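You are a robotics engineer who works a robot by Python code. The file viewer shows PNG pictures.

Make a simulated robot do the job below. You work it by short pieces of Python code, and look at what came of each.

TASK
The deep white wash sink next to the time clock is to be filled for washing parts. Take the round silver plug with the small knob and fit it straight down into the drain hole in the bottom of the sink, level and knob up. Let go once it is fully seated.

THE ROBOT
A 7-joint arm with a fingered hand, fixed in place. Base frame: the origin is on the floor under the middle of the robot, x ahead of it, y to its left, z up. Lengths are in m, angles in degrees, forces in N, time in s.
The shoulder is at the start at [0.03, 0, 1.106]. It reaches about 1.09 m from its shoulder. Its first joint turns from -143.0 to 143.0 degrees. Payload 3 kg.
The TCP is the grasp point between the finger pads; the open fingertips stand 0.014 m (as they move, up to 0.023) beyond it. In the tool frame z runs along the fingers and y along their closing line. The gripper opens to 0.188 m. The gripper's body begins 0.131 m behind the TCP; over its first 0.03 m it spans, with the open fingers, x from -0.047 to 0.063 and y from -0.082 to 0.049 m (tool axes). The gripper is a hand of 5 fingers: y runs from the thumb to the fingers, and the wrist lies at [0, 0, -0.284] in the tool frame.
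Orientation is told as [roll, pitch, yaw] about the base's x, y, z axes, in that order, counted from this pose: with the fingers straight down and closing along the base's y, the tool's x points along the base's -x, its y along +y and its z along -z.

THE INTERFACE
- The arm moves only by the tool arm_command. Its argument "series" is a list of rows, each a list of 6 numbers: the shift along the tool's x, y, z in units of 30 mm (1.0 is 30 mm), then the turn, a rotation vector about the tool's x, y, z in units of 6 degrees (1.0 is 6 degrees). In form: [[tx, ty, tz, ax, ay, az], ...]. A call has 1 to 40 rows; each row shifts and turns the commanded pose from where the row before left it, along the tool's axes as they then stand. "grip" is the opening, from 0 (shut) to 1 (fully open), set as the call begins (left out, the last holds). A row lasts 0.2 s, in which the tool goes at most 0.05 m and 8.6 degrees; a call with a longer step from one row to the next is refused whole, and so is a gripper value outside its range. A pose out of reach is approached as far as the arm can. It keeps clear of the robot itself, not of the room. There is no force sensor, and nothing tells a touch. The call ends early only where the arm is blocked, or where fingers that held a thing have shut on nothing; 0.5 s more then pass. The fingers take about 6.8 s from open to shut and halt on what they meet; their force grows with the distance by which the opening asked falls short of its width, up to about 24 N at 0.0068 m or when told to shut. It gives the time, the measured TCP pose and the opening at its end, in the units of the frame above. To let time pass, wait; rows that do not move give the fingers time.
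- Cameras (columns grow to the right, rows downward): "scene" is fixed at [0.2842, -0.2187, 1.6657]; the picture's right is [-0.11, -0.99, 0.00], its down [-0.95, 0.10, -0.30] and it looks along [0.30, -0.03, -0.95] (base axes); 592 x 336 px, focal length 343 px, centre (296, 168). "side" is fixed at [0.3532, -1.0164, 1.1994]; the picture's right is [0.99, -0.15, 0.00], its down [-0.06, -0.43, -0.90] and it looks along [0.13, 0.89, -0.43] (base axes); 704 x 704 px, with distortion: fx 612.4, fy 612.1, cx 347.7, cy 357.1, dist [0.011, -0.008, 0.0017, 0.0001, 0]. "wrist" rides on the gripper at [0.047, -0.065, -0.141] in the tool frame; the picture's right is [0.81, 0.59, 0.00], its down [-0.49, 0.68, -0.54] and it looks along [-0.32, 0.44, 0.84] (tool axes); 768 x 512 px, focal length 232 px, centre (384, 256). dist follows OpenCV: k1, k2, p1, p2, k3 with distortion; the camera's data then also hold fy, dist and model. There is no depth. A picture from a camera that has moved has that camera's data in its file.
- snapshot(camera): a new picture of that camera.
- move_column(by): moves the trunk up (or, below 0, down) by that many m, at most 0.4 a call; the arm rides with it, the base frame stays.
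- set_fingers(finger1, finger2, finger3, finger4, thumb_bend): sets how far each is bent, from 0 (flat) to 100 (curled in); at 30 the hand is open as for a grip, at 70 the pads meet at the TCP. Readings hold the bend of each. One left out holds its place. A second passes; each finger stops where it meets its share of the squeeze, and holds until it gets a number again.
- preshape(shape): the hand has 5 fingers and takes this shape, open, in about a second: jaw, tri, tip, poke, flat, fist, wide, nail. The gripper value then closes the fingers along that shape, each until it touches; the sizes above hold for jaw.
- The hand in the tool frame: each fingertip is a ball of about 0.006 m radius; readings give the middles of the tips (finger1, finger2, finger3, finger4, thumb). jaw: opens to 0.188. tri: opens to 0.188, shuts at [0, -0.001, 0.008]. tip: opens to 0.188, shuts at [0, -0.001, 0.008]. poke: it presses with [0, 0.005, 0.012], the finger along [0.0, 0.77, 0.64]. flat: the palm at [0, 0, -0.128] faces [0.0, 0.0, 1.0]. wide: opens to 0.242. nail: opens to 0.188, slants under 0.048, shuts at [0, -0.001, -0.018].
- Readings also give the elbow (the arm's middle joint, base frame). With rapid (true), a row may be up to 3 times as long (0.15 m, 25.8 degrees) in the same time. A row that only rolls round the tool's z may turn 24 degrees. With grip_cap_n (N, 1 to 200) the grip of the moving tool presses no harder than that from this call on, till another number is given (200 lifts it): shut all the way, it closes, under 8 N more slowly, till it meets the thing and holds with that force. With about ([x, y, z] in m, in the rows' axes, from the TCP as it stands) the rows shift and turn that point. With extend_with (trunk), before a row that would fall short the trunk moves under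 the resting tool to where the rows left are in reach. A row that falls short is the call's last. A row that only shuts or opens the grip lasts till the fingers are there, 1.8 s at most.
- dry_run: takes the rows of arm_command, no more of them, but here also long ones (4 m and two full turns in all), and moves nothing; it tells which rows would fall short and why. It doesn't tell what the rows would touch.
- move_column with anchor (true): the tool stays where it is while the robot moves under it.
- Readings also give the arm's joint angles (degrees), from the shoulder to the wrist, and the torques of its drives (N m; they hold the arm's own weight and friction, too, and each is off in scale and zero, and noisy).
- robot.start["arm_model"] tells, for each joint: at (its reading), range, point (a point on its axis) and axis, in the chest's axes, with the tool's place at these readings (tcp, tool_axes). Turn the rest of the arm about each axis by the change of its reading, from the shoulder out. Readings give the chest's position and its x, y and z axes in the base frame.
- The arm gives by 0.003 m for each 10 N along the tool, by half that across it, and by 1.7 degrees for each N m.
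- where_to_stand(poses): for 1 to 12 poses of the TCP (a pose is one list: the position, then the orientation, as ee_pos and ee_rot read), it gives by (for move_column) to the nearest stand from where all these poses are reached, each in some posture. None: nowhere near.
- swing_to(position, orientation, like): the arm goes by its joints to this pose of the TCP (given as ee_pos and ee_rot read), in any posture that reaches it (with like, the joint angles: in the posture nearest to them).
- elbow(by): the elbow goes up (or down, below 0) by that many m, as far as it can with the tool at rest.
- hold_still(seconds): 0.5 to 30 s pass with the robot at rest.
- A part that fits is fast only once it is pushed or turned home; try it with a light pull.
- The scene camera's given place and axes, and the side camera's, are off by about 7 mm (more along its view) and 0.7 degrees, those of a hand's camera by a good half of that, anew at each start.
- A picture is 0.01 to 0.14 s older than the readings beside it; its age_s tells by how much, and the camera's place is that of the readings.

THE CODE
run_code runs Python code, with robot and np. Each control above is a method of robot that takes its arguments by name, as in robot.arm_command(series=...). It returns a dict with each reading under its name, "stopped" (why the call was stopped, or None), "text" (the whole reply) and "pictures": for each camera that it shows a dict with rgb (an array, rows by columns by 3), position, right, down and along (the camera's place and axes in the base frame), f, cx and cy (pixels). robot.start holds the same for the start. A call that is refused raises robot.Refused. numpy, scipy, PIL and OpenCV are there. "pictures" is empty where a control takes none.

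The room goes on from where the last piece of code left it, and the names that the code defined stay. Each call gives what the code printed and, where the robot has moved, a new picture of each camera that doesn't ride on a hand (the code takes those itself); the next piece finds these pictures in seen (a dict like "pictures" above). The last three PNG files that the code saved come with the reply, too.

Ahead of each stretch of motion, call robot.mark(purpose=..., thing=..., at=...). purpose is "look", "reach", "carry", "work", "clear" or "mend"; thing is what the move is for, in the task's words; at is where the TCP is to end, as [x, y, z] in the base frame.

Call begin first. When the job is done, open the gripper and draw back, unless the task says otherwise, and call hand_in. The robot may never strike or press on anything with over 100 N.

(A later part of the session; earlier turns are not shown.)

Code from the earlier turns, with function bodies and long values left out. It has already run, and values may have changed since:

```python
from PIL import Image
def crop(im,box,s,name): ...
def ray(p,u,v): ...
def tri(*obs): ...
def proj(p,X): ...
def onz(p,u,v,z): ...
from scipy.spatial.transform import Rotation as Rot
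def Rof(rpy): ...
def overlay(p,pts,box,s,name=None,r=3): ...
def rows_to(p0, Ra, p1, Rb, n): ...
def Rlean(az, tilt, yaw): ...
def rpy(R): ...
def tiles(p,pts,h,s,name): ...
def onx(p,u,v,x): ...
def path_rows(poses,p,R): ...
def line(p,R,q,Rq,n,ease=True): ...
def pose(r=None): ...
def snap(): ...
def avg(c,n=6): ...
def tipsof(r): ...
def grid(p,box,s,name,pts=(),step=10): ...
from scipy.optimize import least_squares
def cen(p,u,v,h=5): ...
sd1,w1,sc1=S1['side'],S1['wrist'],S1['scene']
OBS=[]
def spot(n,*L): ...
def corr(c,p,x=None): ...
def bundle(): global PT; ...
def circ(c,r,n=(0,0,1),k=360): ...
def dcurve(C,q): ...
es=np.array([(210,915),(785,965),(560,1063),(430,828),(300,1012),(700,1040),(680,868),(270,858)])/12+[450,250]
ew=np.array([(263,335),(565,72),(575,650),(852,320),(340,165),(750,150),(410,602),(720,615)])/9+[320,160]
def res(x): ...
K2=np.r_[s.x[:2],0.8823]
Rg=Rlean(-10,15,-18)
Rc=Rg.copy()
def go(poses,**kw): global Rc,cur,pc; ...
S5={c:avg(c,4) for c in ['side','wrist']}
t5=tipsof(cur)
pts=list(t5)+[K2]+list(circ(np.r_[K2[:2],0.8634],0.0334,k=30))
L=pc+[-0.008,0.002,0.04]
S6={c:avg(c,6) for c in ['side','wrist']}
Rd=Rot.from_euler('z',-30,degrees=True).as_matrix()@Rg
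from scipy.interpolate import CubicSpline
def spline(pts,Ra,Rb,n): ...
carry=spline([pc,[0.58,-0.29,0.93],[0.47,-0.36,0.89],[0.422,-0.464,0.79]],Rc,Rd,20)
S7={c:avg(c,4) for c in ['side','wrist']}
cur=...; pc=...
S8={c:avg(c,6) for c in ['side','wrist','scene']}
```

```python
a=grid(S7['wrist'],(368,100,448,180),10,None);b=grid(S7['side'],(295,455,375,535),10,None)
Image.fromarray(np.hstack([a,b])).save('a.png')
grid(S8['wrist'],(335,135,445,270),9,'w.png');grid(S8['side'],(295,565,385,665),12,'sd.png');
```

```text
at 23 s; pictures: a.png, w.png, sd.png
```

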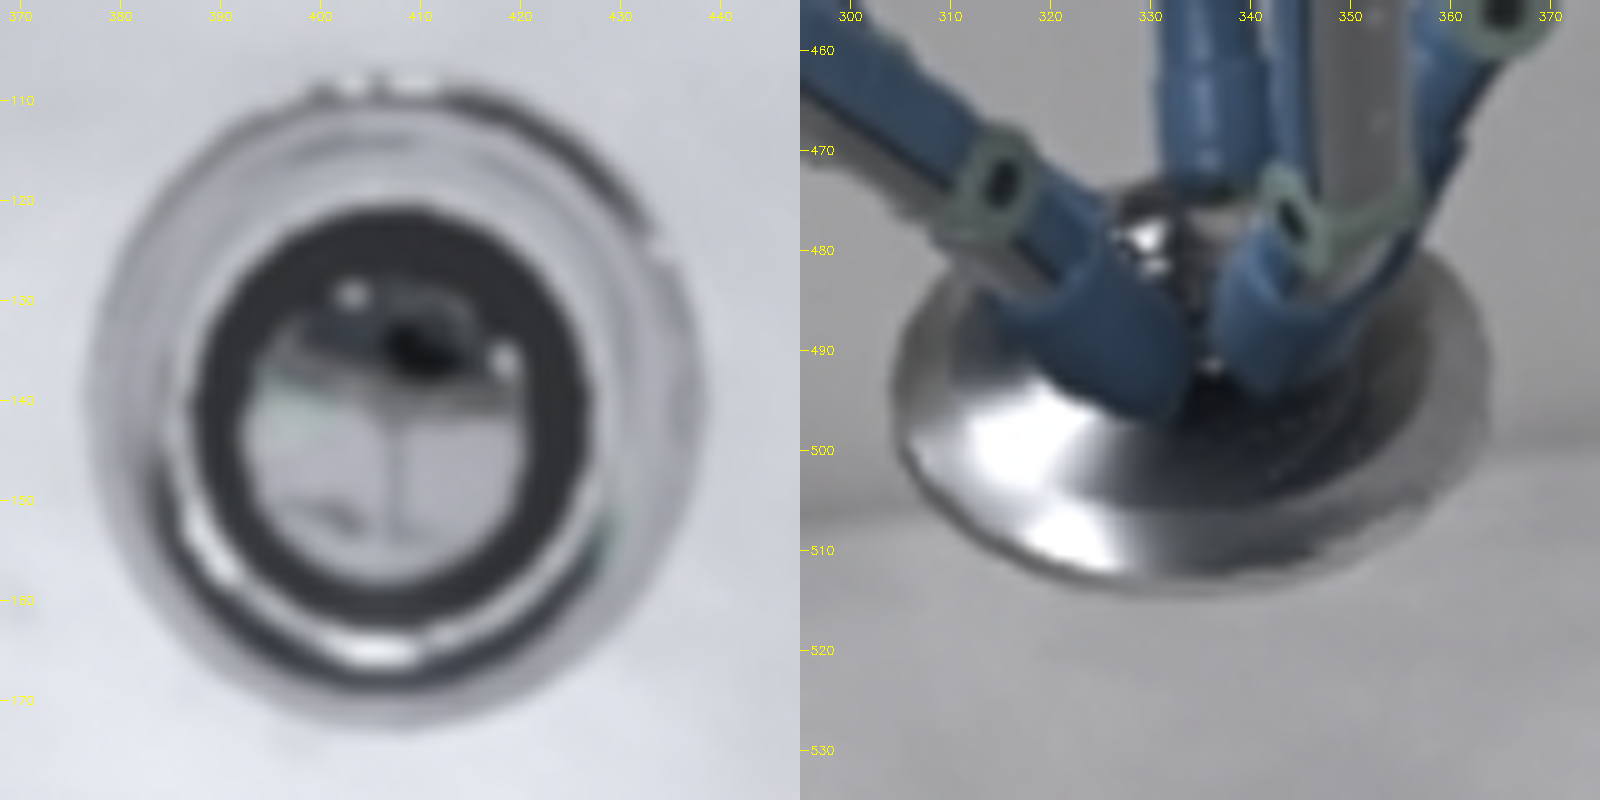

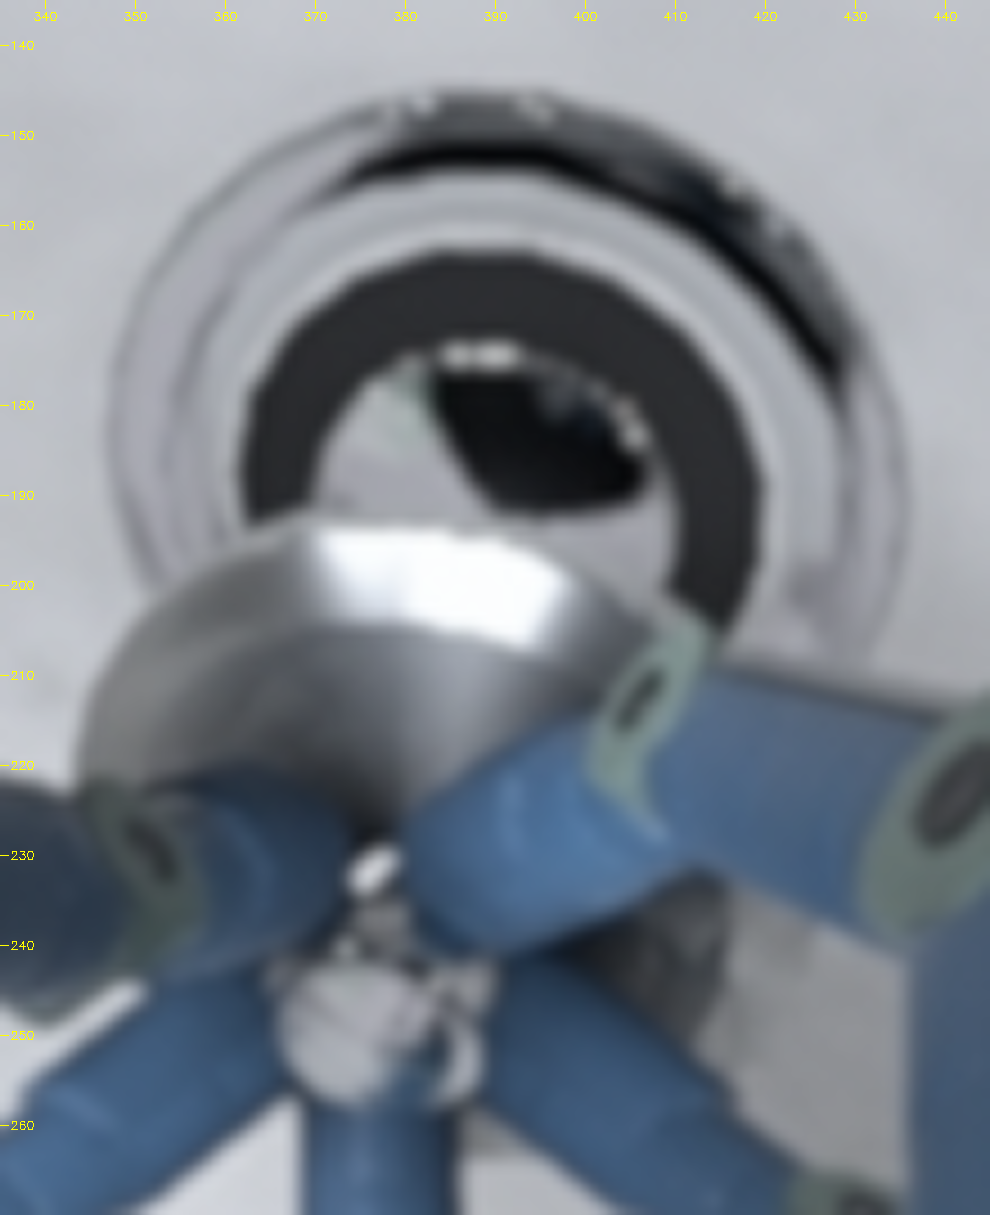

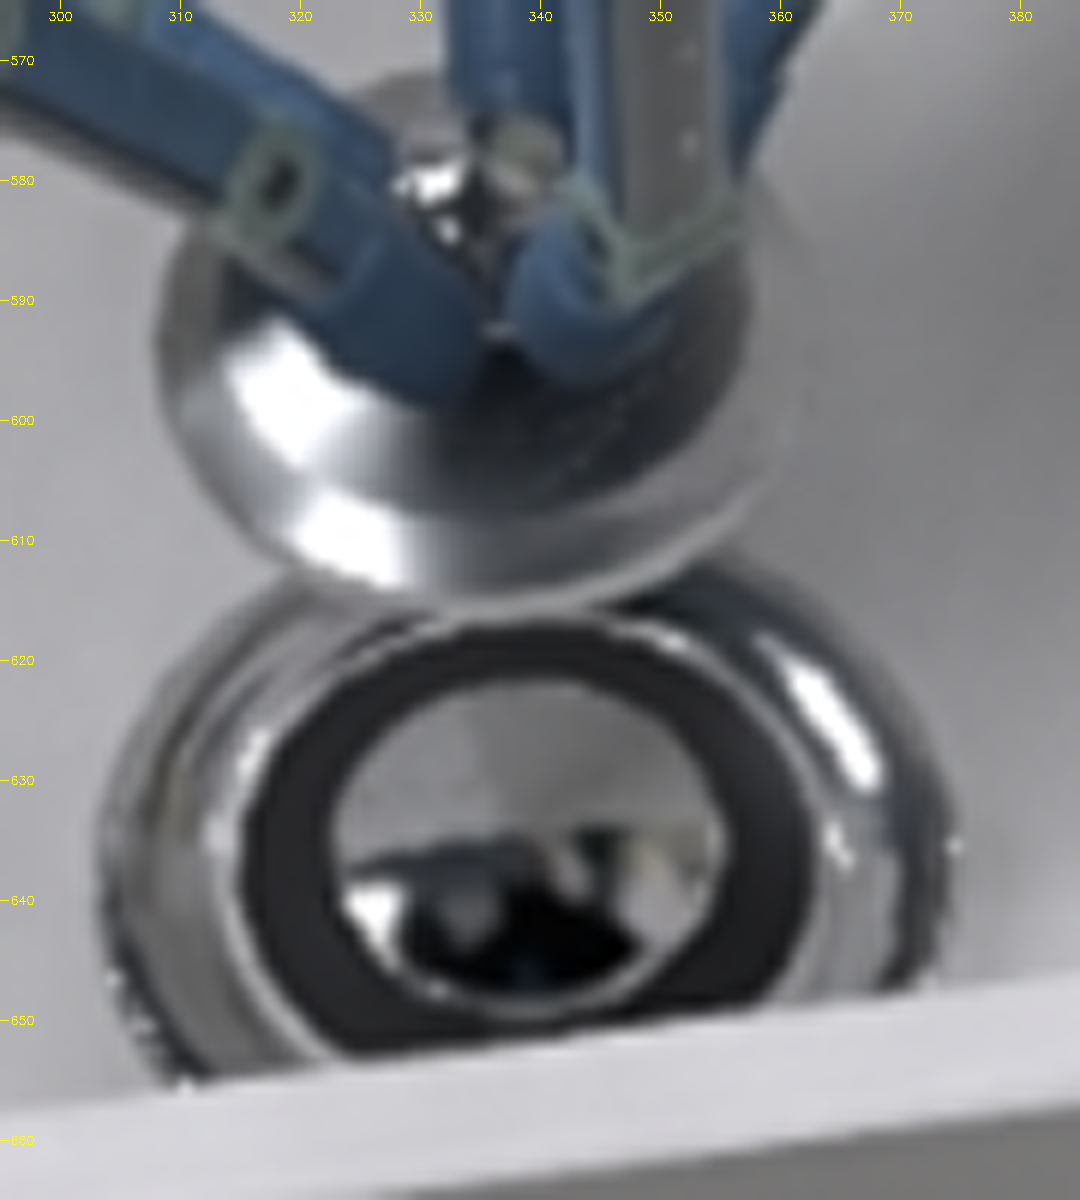

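```python
w7,w8,s7,s8=S7['wrist'],S8['wrist'],S7['side'],S8['side']
n0=len(OBS)
spot('G',('wrist',w7,517,158.5,6),('wrist',w8,551.5,218,8))
spot('H',('wrist',w7,567,50.5,9),('wrist',w8,660,63,15))
spot('L',('wrist',w7,360,86,11),('wrist',w8,316,113.5,14),('scene',sc1,393.3,236.7,4))
spot('M',('wrist',w7,274,70,9),('wrist',w8,187,89,12),('scene',sc1,430,233,4))
for i in range(n0,len(OBS)):
    if OBS[i][0]=='wrist': OBS[i]=OBS[i][:5]+(0.7,)
bundle()
def fitc(sets,x0,free_n=False,rfix=None):
    def res(x):
        r=[]
        for p,e,T in sets:
            C=circ(x[:3],rfix or x[3],(x[4],x[5],1) if free_n else (0,0,1))
            if T is not None: C=T(C)
            a=proj(p,C);r+=[dcurve(a,q) for q in e]
        return r
    s=least_squares(res,list(x0)+([0.01,0.01] if free_n else []),x_scale=0.01,diff_step=1e-4)
    print(s.x,'rms',np.sqrt(np.mean(s.fun**2)));return s.x
cw7,cw8,cs7,cs8=corr('wrist',w7),corr('wrist',w8),corr('side',s7),corr('side',s8)
E=lambda L,s,o:np.array(L)/s+o
print('black ring')
ring=fitc([(cw7,E([(192,420),(590,410),(395,205),(385,630),(250,262),(535,268),(250,568),(530,568)],10,[368,100]),None),
 (cw8,E([(243,470),(762,500),(480,250),(300,322),(670,315),(738,605)],9,[335,135]),None),
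 (cs8,E([(240,870),(815,870),(525,620),(320,700),(735,698),(290,1015),(778,980)],12,[295,565]),None)],[0.426,-0.467,0.552,0.031])
print('flange')
fl=fitc([(cw7,E([(83,400),(708,400),(400,735),(170,178),(600,150),(180,640),(610,640),(480,85)],10,[368,100]),None),
 (cw8,E([(104,430),(912,510),(470,92),(210,195),(790,225),(145,590)],9,[335,135]),None),
 (cs8,E([(95,870),(958,850),(200,650),(850,645),(140,1050),(935,970)],12,[295,565]),None)],[0.426,-0.467,0.552,0.047])
print('dome')
dm=fitc([(cw7,E([(240,430),(528,430),(385,586),(280,540),(490,540),(280,322)],10,[368,100]),None),
 (cw8,E([(313,500),(678,520),(490,342),(360,392),(630,400)],9,[335,135]),None),
 (cs8,E([(332,845),(728,845),(530,678),(530,1022),(390,725),(670,725),(390,970),(670,968)],12,[295,565]),None)],[0.426,-0.467,0.555,0.021])
p8,R8=pose(S8['r'])
def Tto(S):
    p,R=pose(S['r']);return lambda C:(C-p8)@R8@R.T+p
print('plug')
psets=[(cs8,E([(153,350),(190,470),(270,560),(480,612),(650,580),(760,490),(820,330),(790,220),(410,73),(180,240)],12,[295,565]),None),
 (cs7,E([(90,400),(130,490),(240,570),(380,598),(540,565),(650,480),(693,375),(660,285),(130,295)],10,[295,455]),Tto(S7)),
 (corr('wrist',S6['wrist']),E([(135,390),(180,270),(280,180),(400,140),(560,128),(700,160),(800,225),(955,575),(935,665),(880,740),(610,838)],10,[330,180]),Tto(S6)),
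 (corr('side',S6['side']),E([(180,510),(783,555),(300,632),(480,668),(740,480),(210,450),(740,622)],12,[465,260]),Tto(S6)),
 (cw8,E([(76,770),(115,660),(200,572),(300,535),(650,615)],9,[335,135]),None)]
pl=fitc(psets,[0.423,-0.465,0.62,0.034],True)
print('tilt deg',np.degrees(pl[4:6]),'rel tcp',pl[:3]-p8)
kn=tri((cw8,377,246),(cs8,335.5,581));print('knob',kn,kn[0]-pl[:3])
pts=list(circ(pl[:3],pl[3],(pl[4],pl[5],1),k=40))+list(circ(ring[:3],ring[3],k=40))
grid(cw8,(335,135,445,270),8,'w.png',pts);grid(cs8,(295,565,385,665),10,'sd.png',pts);
```

```text
scene [-0.0015 -0.001   0.0002] [-0.2915  0.116   0.3961]
side [-0.0008 -0.0045  0.0005] [ 0.2069  0.2654 -0.0741]
wrist [ 0.0049 -0.003  -0.0102] [ 0.1045  0.2959 -0.0473]
A [ 0.6842 -0.385   0.8598] [0.0007 0.0006 0.0008]
B [ 0.6919 -0.4248  0.8597] [0.0007 0.0006 0.0008]
C [ 0.7409 -0.2284  0.8606] [0.0012 0.0011 0.0011]
D [ 0.6081 -0.3058  0.5482] [0.001  0.001  0.0014]
E [ 0.5913 -0.4632  0.5487] [0.0011 0.0013 0.0019]
F [ 0.5118 -0.464   0.5486] [0.001  0.0013 0.0019]
G [ 0.4236 -0.3109  0.5488] [0.0008 0.001  0.0015]
H [ 0.3077 -0.3133  0.5493] [0.0008 0.0012 0.0017]
I [ 0.2382 -0.3902  0.5497] [0.001  0.0015 0.0019]
J [ 0.222  -0.3494  0.5499] [0.001  0.0015 0.0019]
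L [ 0.3656 -0.541   0.5502] [0.0014 0.002  0.0048]
M [ 0.3627 -0.66    0.5498] [0.0011 0.0022 0.0026]
drain [ 0.4257 -0.4695  0.5479] [0.0015 0.0027 0.0037]
knob [ 0.6789 -0.2425  0.8819] [0.0007 0.0007 0.001 ]
rms 0.5552534273207986
big wrist [ 0.6468 -0.0969  1.0654] [-0.3047 -2.4141]
black ring
[ 0.4257 -0.4696  0.55    0.0298] rms 0.3829473451654143
flange
[ 0.4258 -0.4696  0.5501  0.0453] rms 0.4159491799832781
dome
[ 0.4262 -0.4697  0.552   0.0211] rms 0.25072722772490025
plug
[ 0.422  -0.4639  0.6198  0.0334 -0.0538 -0.0654] rms 0.8766629116514721
tilt deg [-3.081  -3.7491] rel tcp [ 0.0002  0.0009 -0.0199]
knob (array([ 0.4221, -0.4647,  0.6385]), [0.0007422158507694065, 0.0007422158507693753]) [ 0.0001 -0.0008  0.0186]
at 23 s; pictures: w.png, sd.png
```

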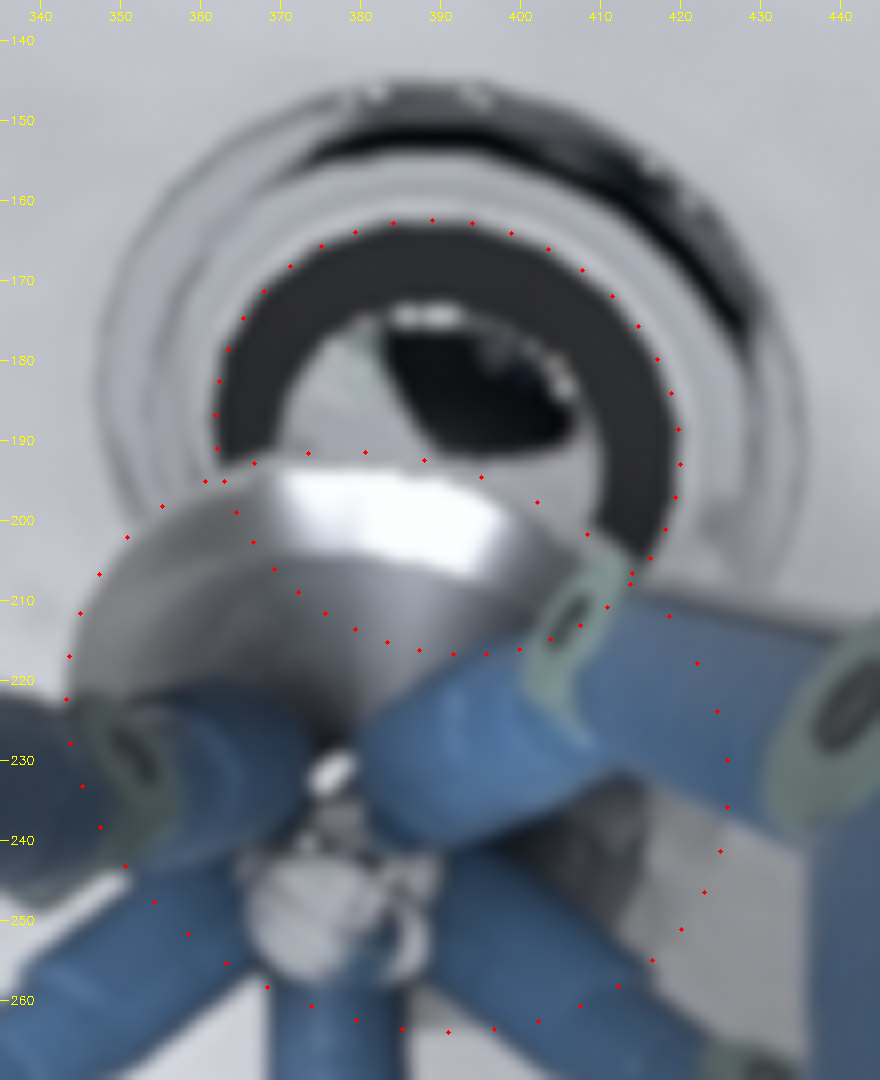

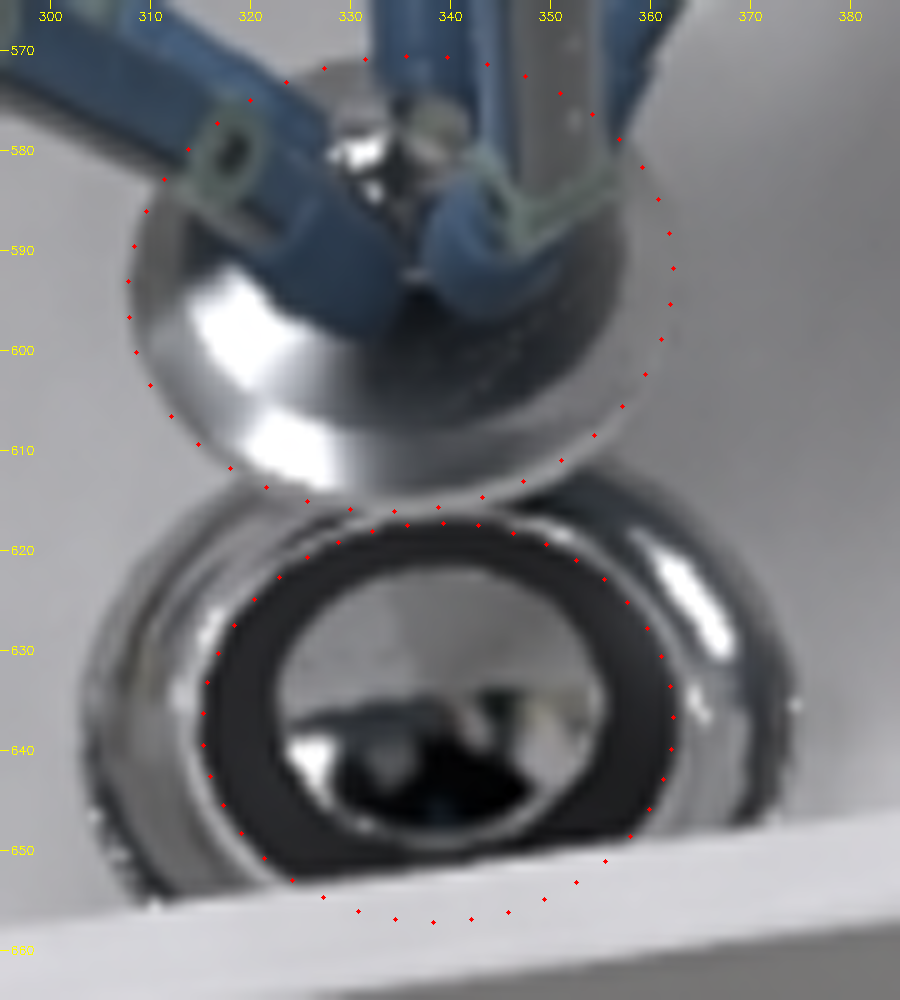

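```python
from scipy.spatial import ConvexHull
def hulld(p,c,r,n,h,e,T=None):
    n=np.array(n,float);n/=np.linalg.norm(n)
    C=np.vstack([circ(c+n*h,r,n,90),circ(c-n*h,r,n,90)])
    if T is not None: C=T(C)
    eq=ConvexHull(proj(p,C)).equations
    return (e@eq[:,:2].T+eq[:,2]).max(1)
cs1,cw1=corr('side',sd1),corr('wrist',w1)
s=least_squares(lambda x:np.r_[hulld(cs1,x[:3],x[3],(0,0,1),x[4],es),hulld(cw1,x[:3],x[3],(0,0,1),x[4],ew)],[0.6785,-0.2423,0.863,0.033,0.001],x_scale=0.01,diff_step=1e-4)
print(s.x,np.sqrt(np.mean(s.fun**2)));rr,hh=s.x[3:5]
def res(x):
    c=x[:3];n=(x[3],x[4],1)
    return np.r_[hulld(cs8,c,rr,n,hh,psets[0][1]),hulld(cs7,c+x[5:8],rr,n,hh,psets[1][1],Tto(S7)),hulld(cw8,c,rr,n,hh,psets[2][1]),hulld(psets[3][0],c+x[8:11],rr,n,hh,psets[3][1],Tto(S6)),hulld(cw8,c,rr,n,hh,psets[4][1]),x[5:]/0.004]
s=least_squares(res,np.r_[pl[:3],-0.03,-0.03,np.zeros(6)+1e-4],x_scale=0.01)
print(s.x,np.sqrt(np.mean(s.fun**2)),np.degrees(s.x[3:5]),'sig',np.sqrt(np.diag(np.linalg.inv(s.jac.T@s.jac)))[:5]*0.4)
pl=s.x
```

```text
[ 0.6786 -0.2427  0.8626  0.0334  0.001 ] 0.20182603852495345
[ 0.423  -0.4637  0.6194 -0.0373 -0.0492 -0.0015  0.0006  0.0005 -0.0015
  0.0007  0.0002] 0.507134959380443 [-2.136  -2.8199] sig [0.0001 0.0001 0.0002 0.0067 0.0074]
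at 23 s; pictures: none, as the robot has not moved
```

```python
n=np.array([-0.038,-0.045,1]);n/=np.linalg.norm(n)
Rfix=Rot.from_rotvec(np.cross(n,[0,0,1])).as_matrix()
plug=np.array([0.4226,-0.4637,0.6195]);off=plug-pc
D=np.array([0.4258,-0.4696,0.550])
Hh=D+[0,0,0.016]-Rfix@off
robot.mark(purpose='carry',thing='round silver plug',at=[float(x) for x in Hh])
go(line(pc,Rc,Hh,Rfix@Rc,9))
S9={c:avg(c,6) for c in ['side','wrist']};S9['r']=cur
cw9,cs9=corr('wrist',S9['wrist']),corr('side',S9['side'])
pts=list(circ(D+[0,0,0.016],rr,k=40))+list(circ(fl[:3],fl[3],k=40))
grid(cw9,(320,160,445,280),8,'w.png',pts);grid(cs9,(295,580,385,665),12,'sd.png',pts);
```

```text
aim [ 0.426  -0.469   0.5865] [ -1.3222 -15.2992 -47.3788] stopped None
t: 24.8
ee_pos: [0.4267, -0.4698, 0.5869]
ee_rot: [-1.0, -15.6, -47.6]
finger_gap: 0.0192
shape: jaw
bend: [67.0, 68.0, 68.0, 68.0, 65.0]
fingertips: [[0.0129, -0.0051, 0.0055], [0.007, 0.009, 0.0071], [-0.0063, 0.0086, 0.0073], [-0.0102, -0.0034, 0.007], [0.0002, -0.0137, 0.005]]
joint angles: [63.0, 28.5, -10.4, 14.6, -2.8, 6.8, -81.7]
joint torques: [-0.56, -13.84, 1.3, -3.47, -0.08, -0.31, 0.03]
elbow: [0.2933, -0.3257, 1.0626]
joints allow a turn about the tool's z of: [290.0, -100.0]
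trunk travel left (down, up): [-0.064, 0.426]
chest position: [-0.0, 0.0005, 1.0395]
chest axes: [[1.0, 0.0, 0.0], [0.0, 1.0, 0.0], [0.0, 0.0, 1.0]]
at 25 s; pictures: scene, side, w.png, sd.png
```

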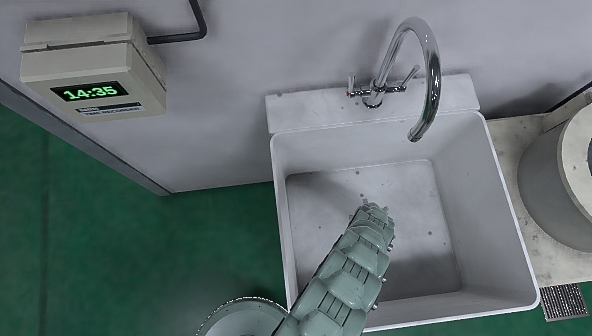

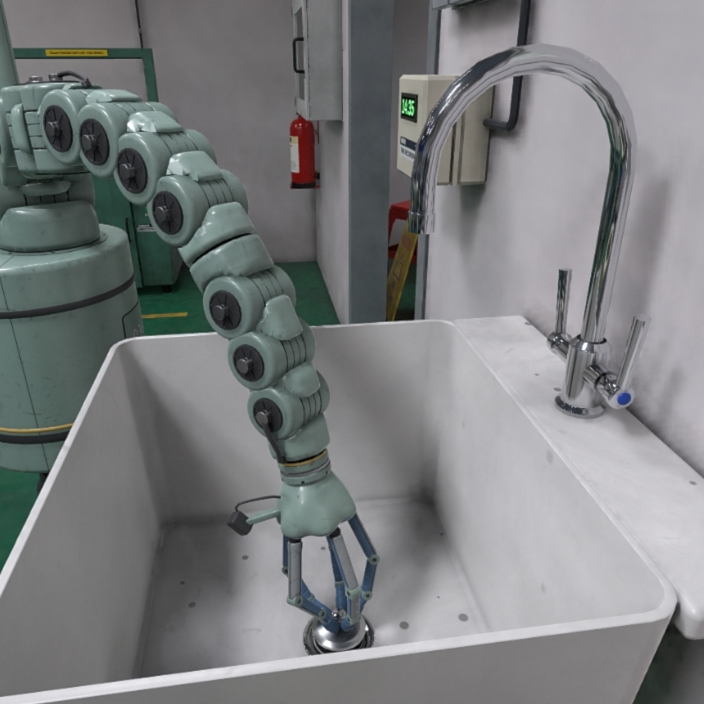

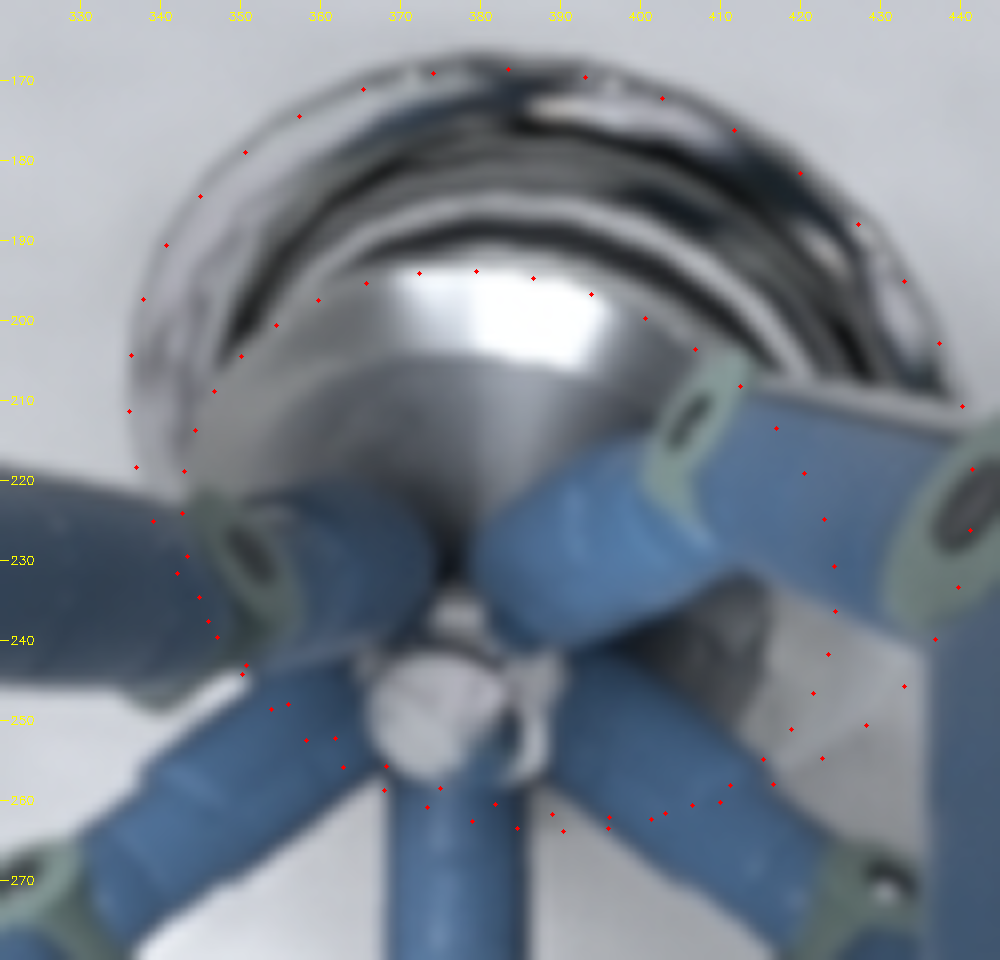

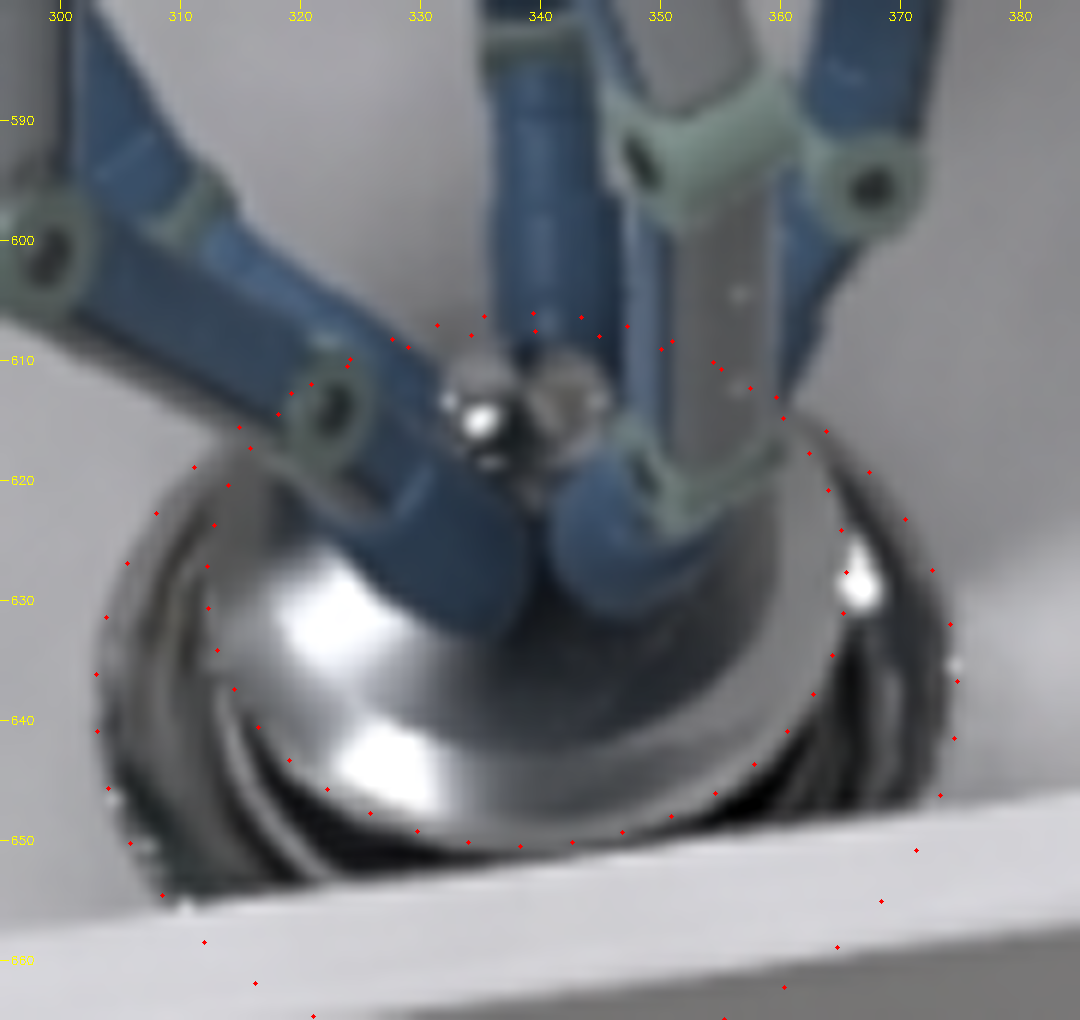

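```python
T=pc+[0,0,-0.017]
robot.mark(purpose='work',thing='round silver plug',at=[float(x) for x in T])
go(line(pc,Rc,T,Rc,8))
def look(z):
    S={c:avg(c,6) for c in ['side','wrist']};S['r']=cur
    cw,cs=corr('wrist',S['wrist']),corr('side',S['side'])
    pts=list(circ([D[0],D[1],z],rr,k=40))+list(circ(fl[:3],fl[3],k=40))
    grid(cw,(315,160,450,285),8,'w.png',pts);grid(cs,(295,580,385,665),12,'sd.png',pts);return S
S10=look(0.552)
```

```text
aim [ 0.426  -0.469   0.5695] [ -1.3222 -15.2992 -47.3788] stopped None
t: 26.9
ee_pos: [0.4265, -0.4679, 0.5731]
ee_rot: [-1.0, -15.7, -47.6]
finger_gap: 0.0192
shape: jaw
bend: [67.0, 68.0, 68.0, 68.0, 65.0]
fingertips: [[0.0129, -0.0051, 0.0055], [0.007, 0.009, 0.0071], [-0.0063, 0.0086, 0.0073], [-0.0102, -0.0034, 0.007], [0.0002, -0.0137, 0.005]]
joint angles: [62.2, 29.4, -9.6, 14.0, -5.1, 6.8, -80.6]
joint torques: [0.41, -3.82, 1.36, 2.28, -0.08, 0.06, -0.03]
elbow: [0.2949, -0.3254, 1.0506]
joints allow a turn about the tool's z of: [290.0, -110.0]
trunk travel left (down, up): [-0.064, 0.426]
chest position: [-0.0003, 0.0009, 1.0395]
chest axes: [[1.0, 0.0, 0.0003], [0.0, 1.0, -0.0004], [-0.0003, 0.0004, 1.0]]
at 27 s; pictures: scene, side, w.png, sd.png
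```

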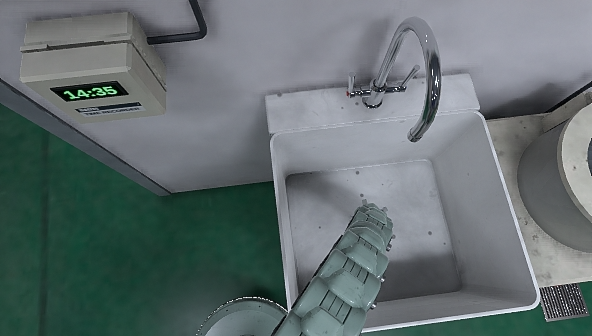

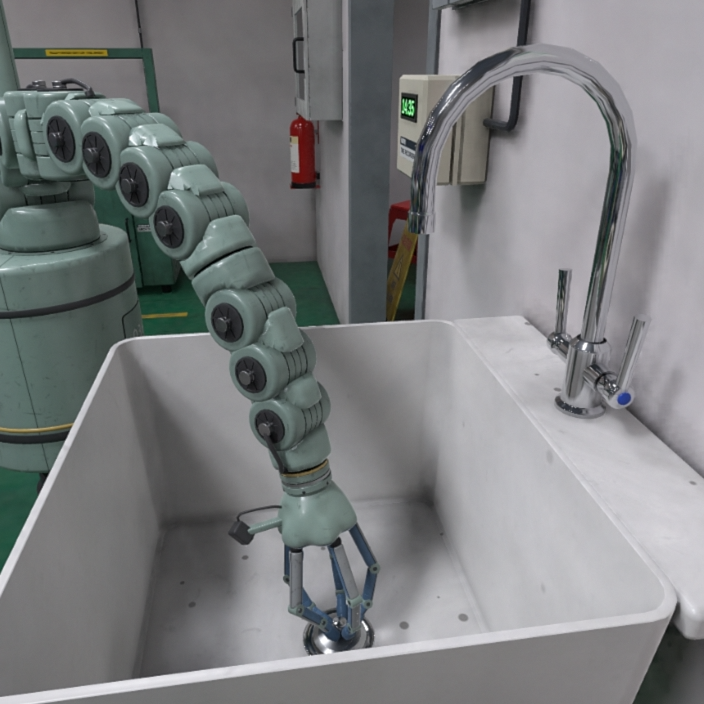

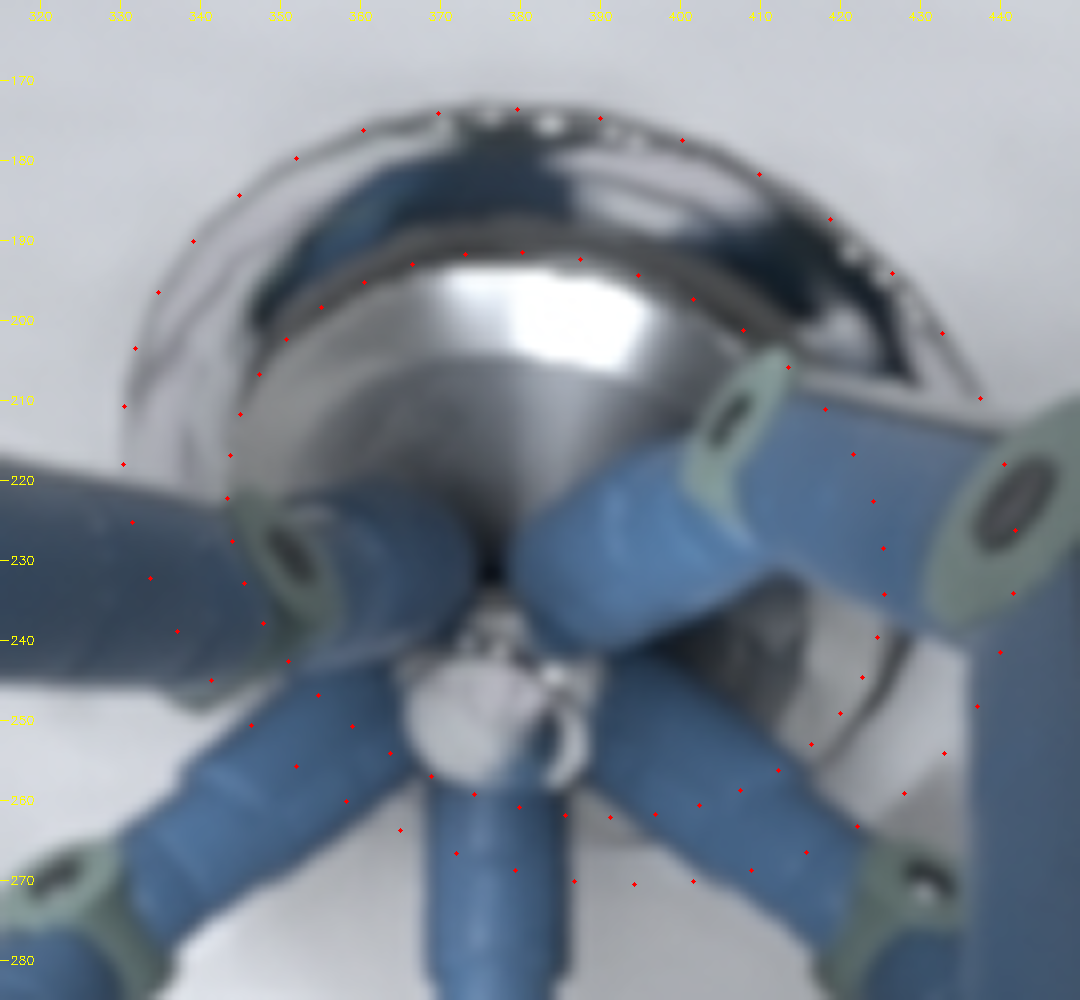

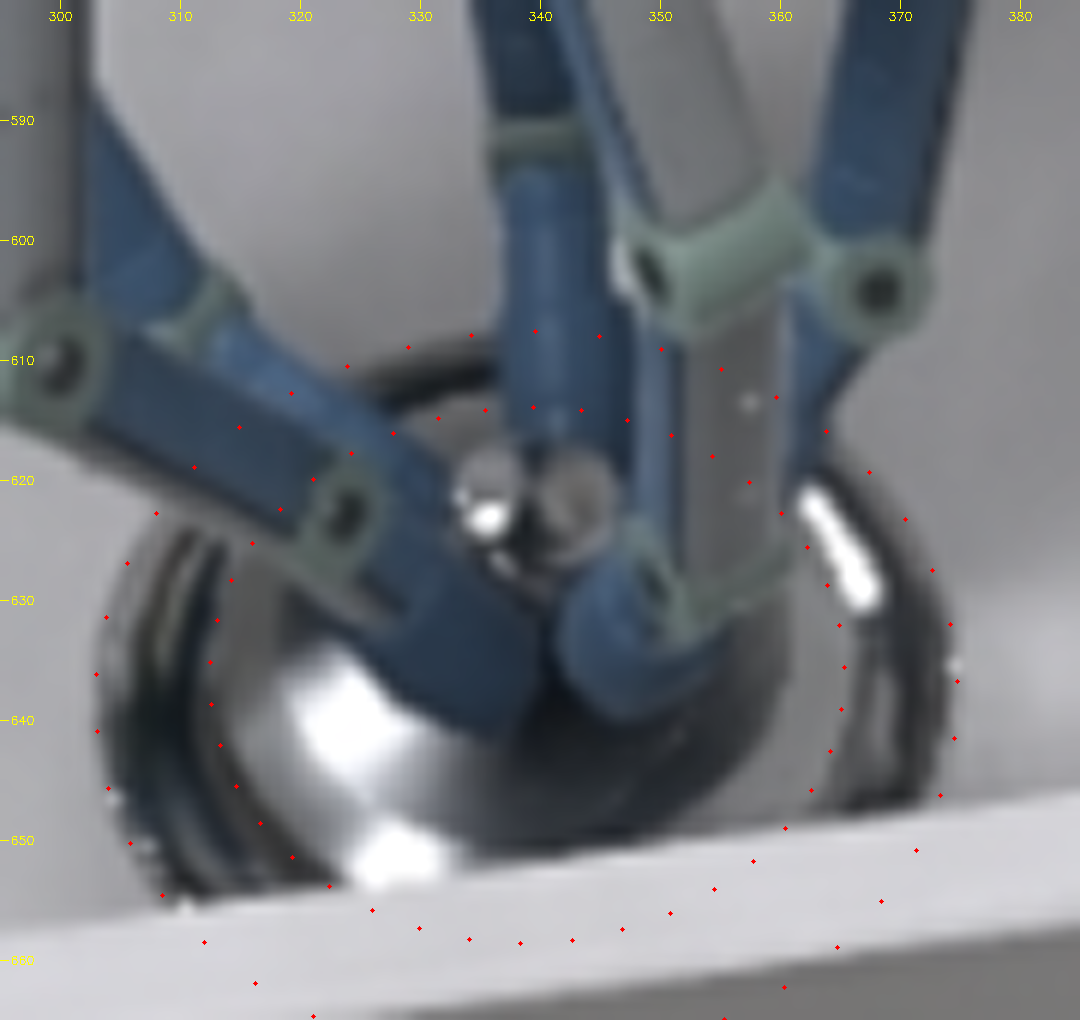

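```python
T=pc+[-0.001,0,-0.004]
robot.mark(purpose='work',thing='round silver plug',at=[float(x) for x in T])
go(line(pc,Rc,T,Rc,3))
S11=look(0.552)
a=[crop(S['side']['rgb'],(300,600,380,660),9,None) for S in (S10,S11)]
Image.fromarray(np.hstack(a)).save('a.png')
```

```text
aim [ 0.425  -0.469   0.5655] [ -1.3222 -15.2992 -47.3788] stopped None
t: 28.0
ee_pos: [0.4264, -0.4698, 0.5715]
ee_rot: [-1.3, -15.4, -47.5]
finger_gap: 0.0193
shape: jaw
bend: [68.0, 69.0, 68.0, 68.0, 65.0]
fingertips: [[0.0126, -0.0039, 0.0048], [0.0061, 0.009, 0.0062], [-0.0063, 0.0086, 0.0073], [-0.0102, -0.0034, 0.007], [0.0002, -0.0137, 0.005]]
joint angles: [61.9, 29.5, -9.4, 13.8, -5.7, 7.0, -80.3]
joint torques: [1.6, 4.6, 4.22, 10.06, -0.5, 2.12, 0.01]
elbow: [0.2972, -0.3281, 1.05]
joints allow a turn about the tool's z of: [290.0, -110.0]
trunk travel left (down, up): [-0.064, 0.426]
chest position: [-0.0009, 0.001, 1.0392]
chest axes: [[1.0, 0.0, 0.0004], [0.0, 1.0, -0.0007], [-0.0004, 0.0007, 1.0]]
at 28 s; pictures: scene, side, w.png, sd.png, a.png
```

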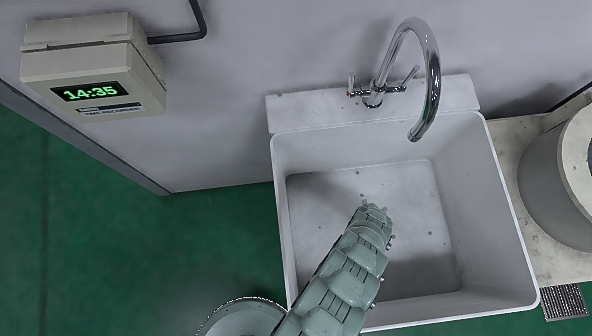

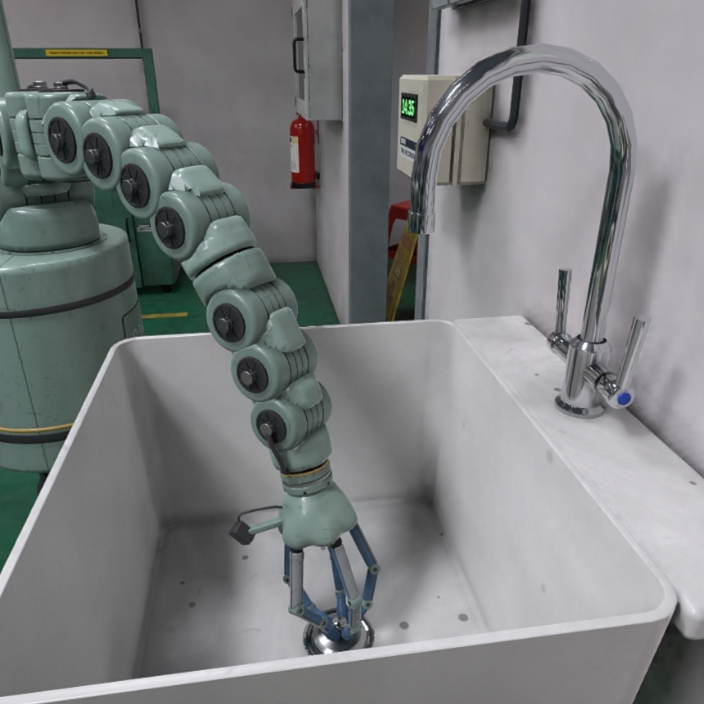

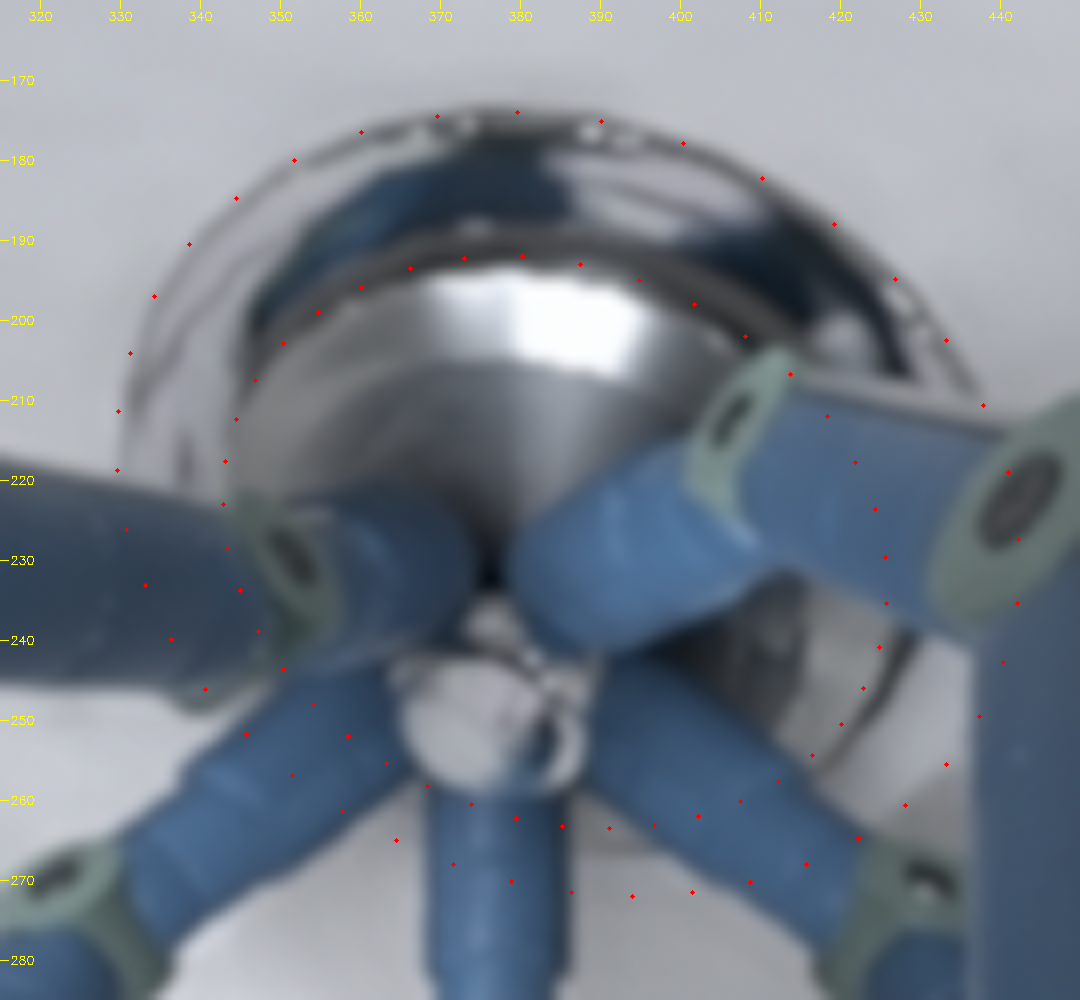

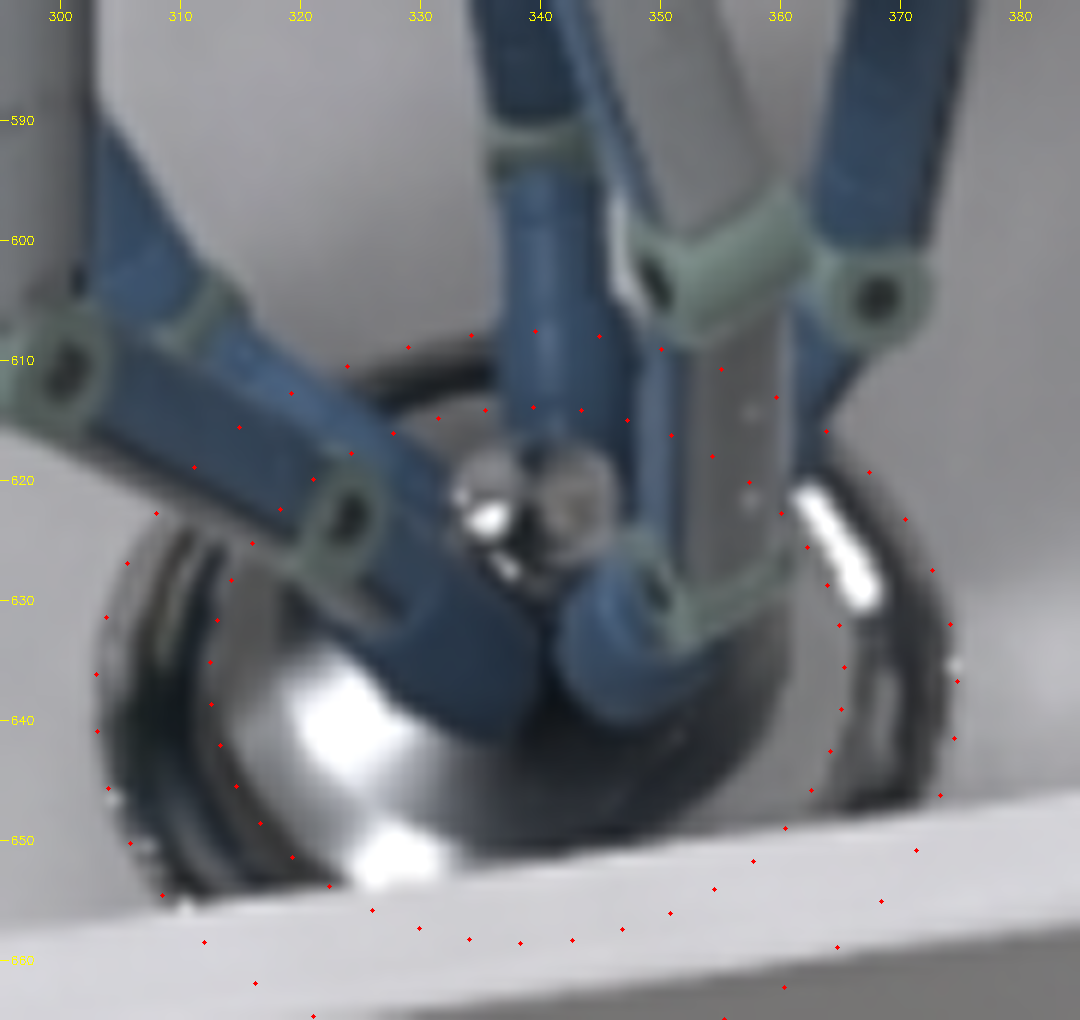

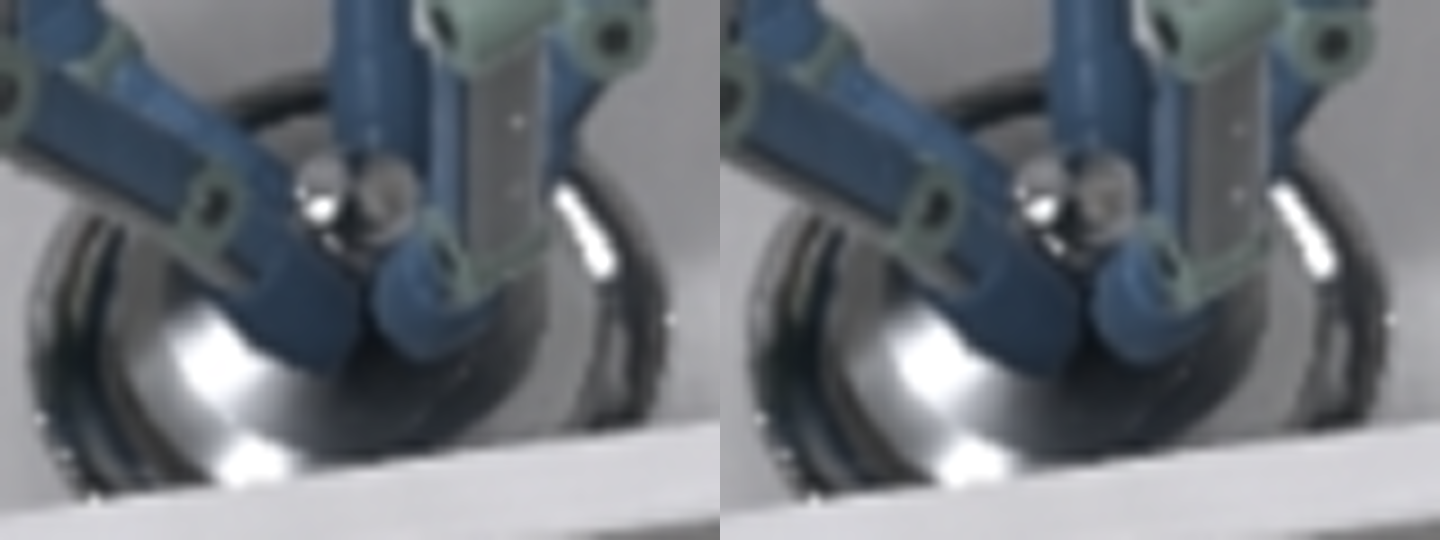

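```python
T=np.array([pc[0],pc[1],0.5765])
robot.mark(purpose='work',thing='round silver plug',at=[float(x) for x in T])
go(line(pc,Rc,T,Rc,5))
S12=look(0.552)
a=[crop(S['side']['rgb'],(300,600,380,660),9,None) for S in (S11,S12)]
Image.fromarray(np.hstack(a)).save('a.png')
```

```text
aim [ 0.425  -0.469   0.5765] [ -1.3222 -15.2992 -47.3788] stopped None
t: 29.5
ee_pos: [0.4255, -0.4707, 0.5742]
ee_rot: [-1.4, -15.3, -47.5]
finger_gap: 0.019
shape: jaw
bend: [67.0, 68.0, 68.0, 68.0, 65.0]
fingertips: [[0.0129, -0.0042, 0.0059], [0.0066, 0.0092, 0.0071], [-0.0063, 0.0086, 0.0073], [-0.0102, -0.0034, 0.007], [0.0002, -0.0137, 0.005]]
joint angles: [61.9, 29.3, -9.5, 14.0, -5.4, 7.0, -80.4]
joint torques: [-0.24, -14.94, 0.85, -3.6, -0.08, -0.42, 0.0]
elbow: [0.2954, -0.3276, 1.052]
joints allow a turn about the tool's z of: [290.0, -100.0]
trunk travel left (down, up): [-0.064, 0.426]
chest position: [-0.0007, -0.0004, 1.0393]
chest axes: [[1.0, 0.0, 0.0], [0.0, 1.0, 0.0], [0.0, 0.0, 1.0]]
at 30 s; pictures: scene, side, w.png, sd.png, a.png
```

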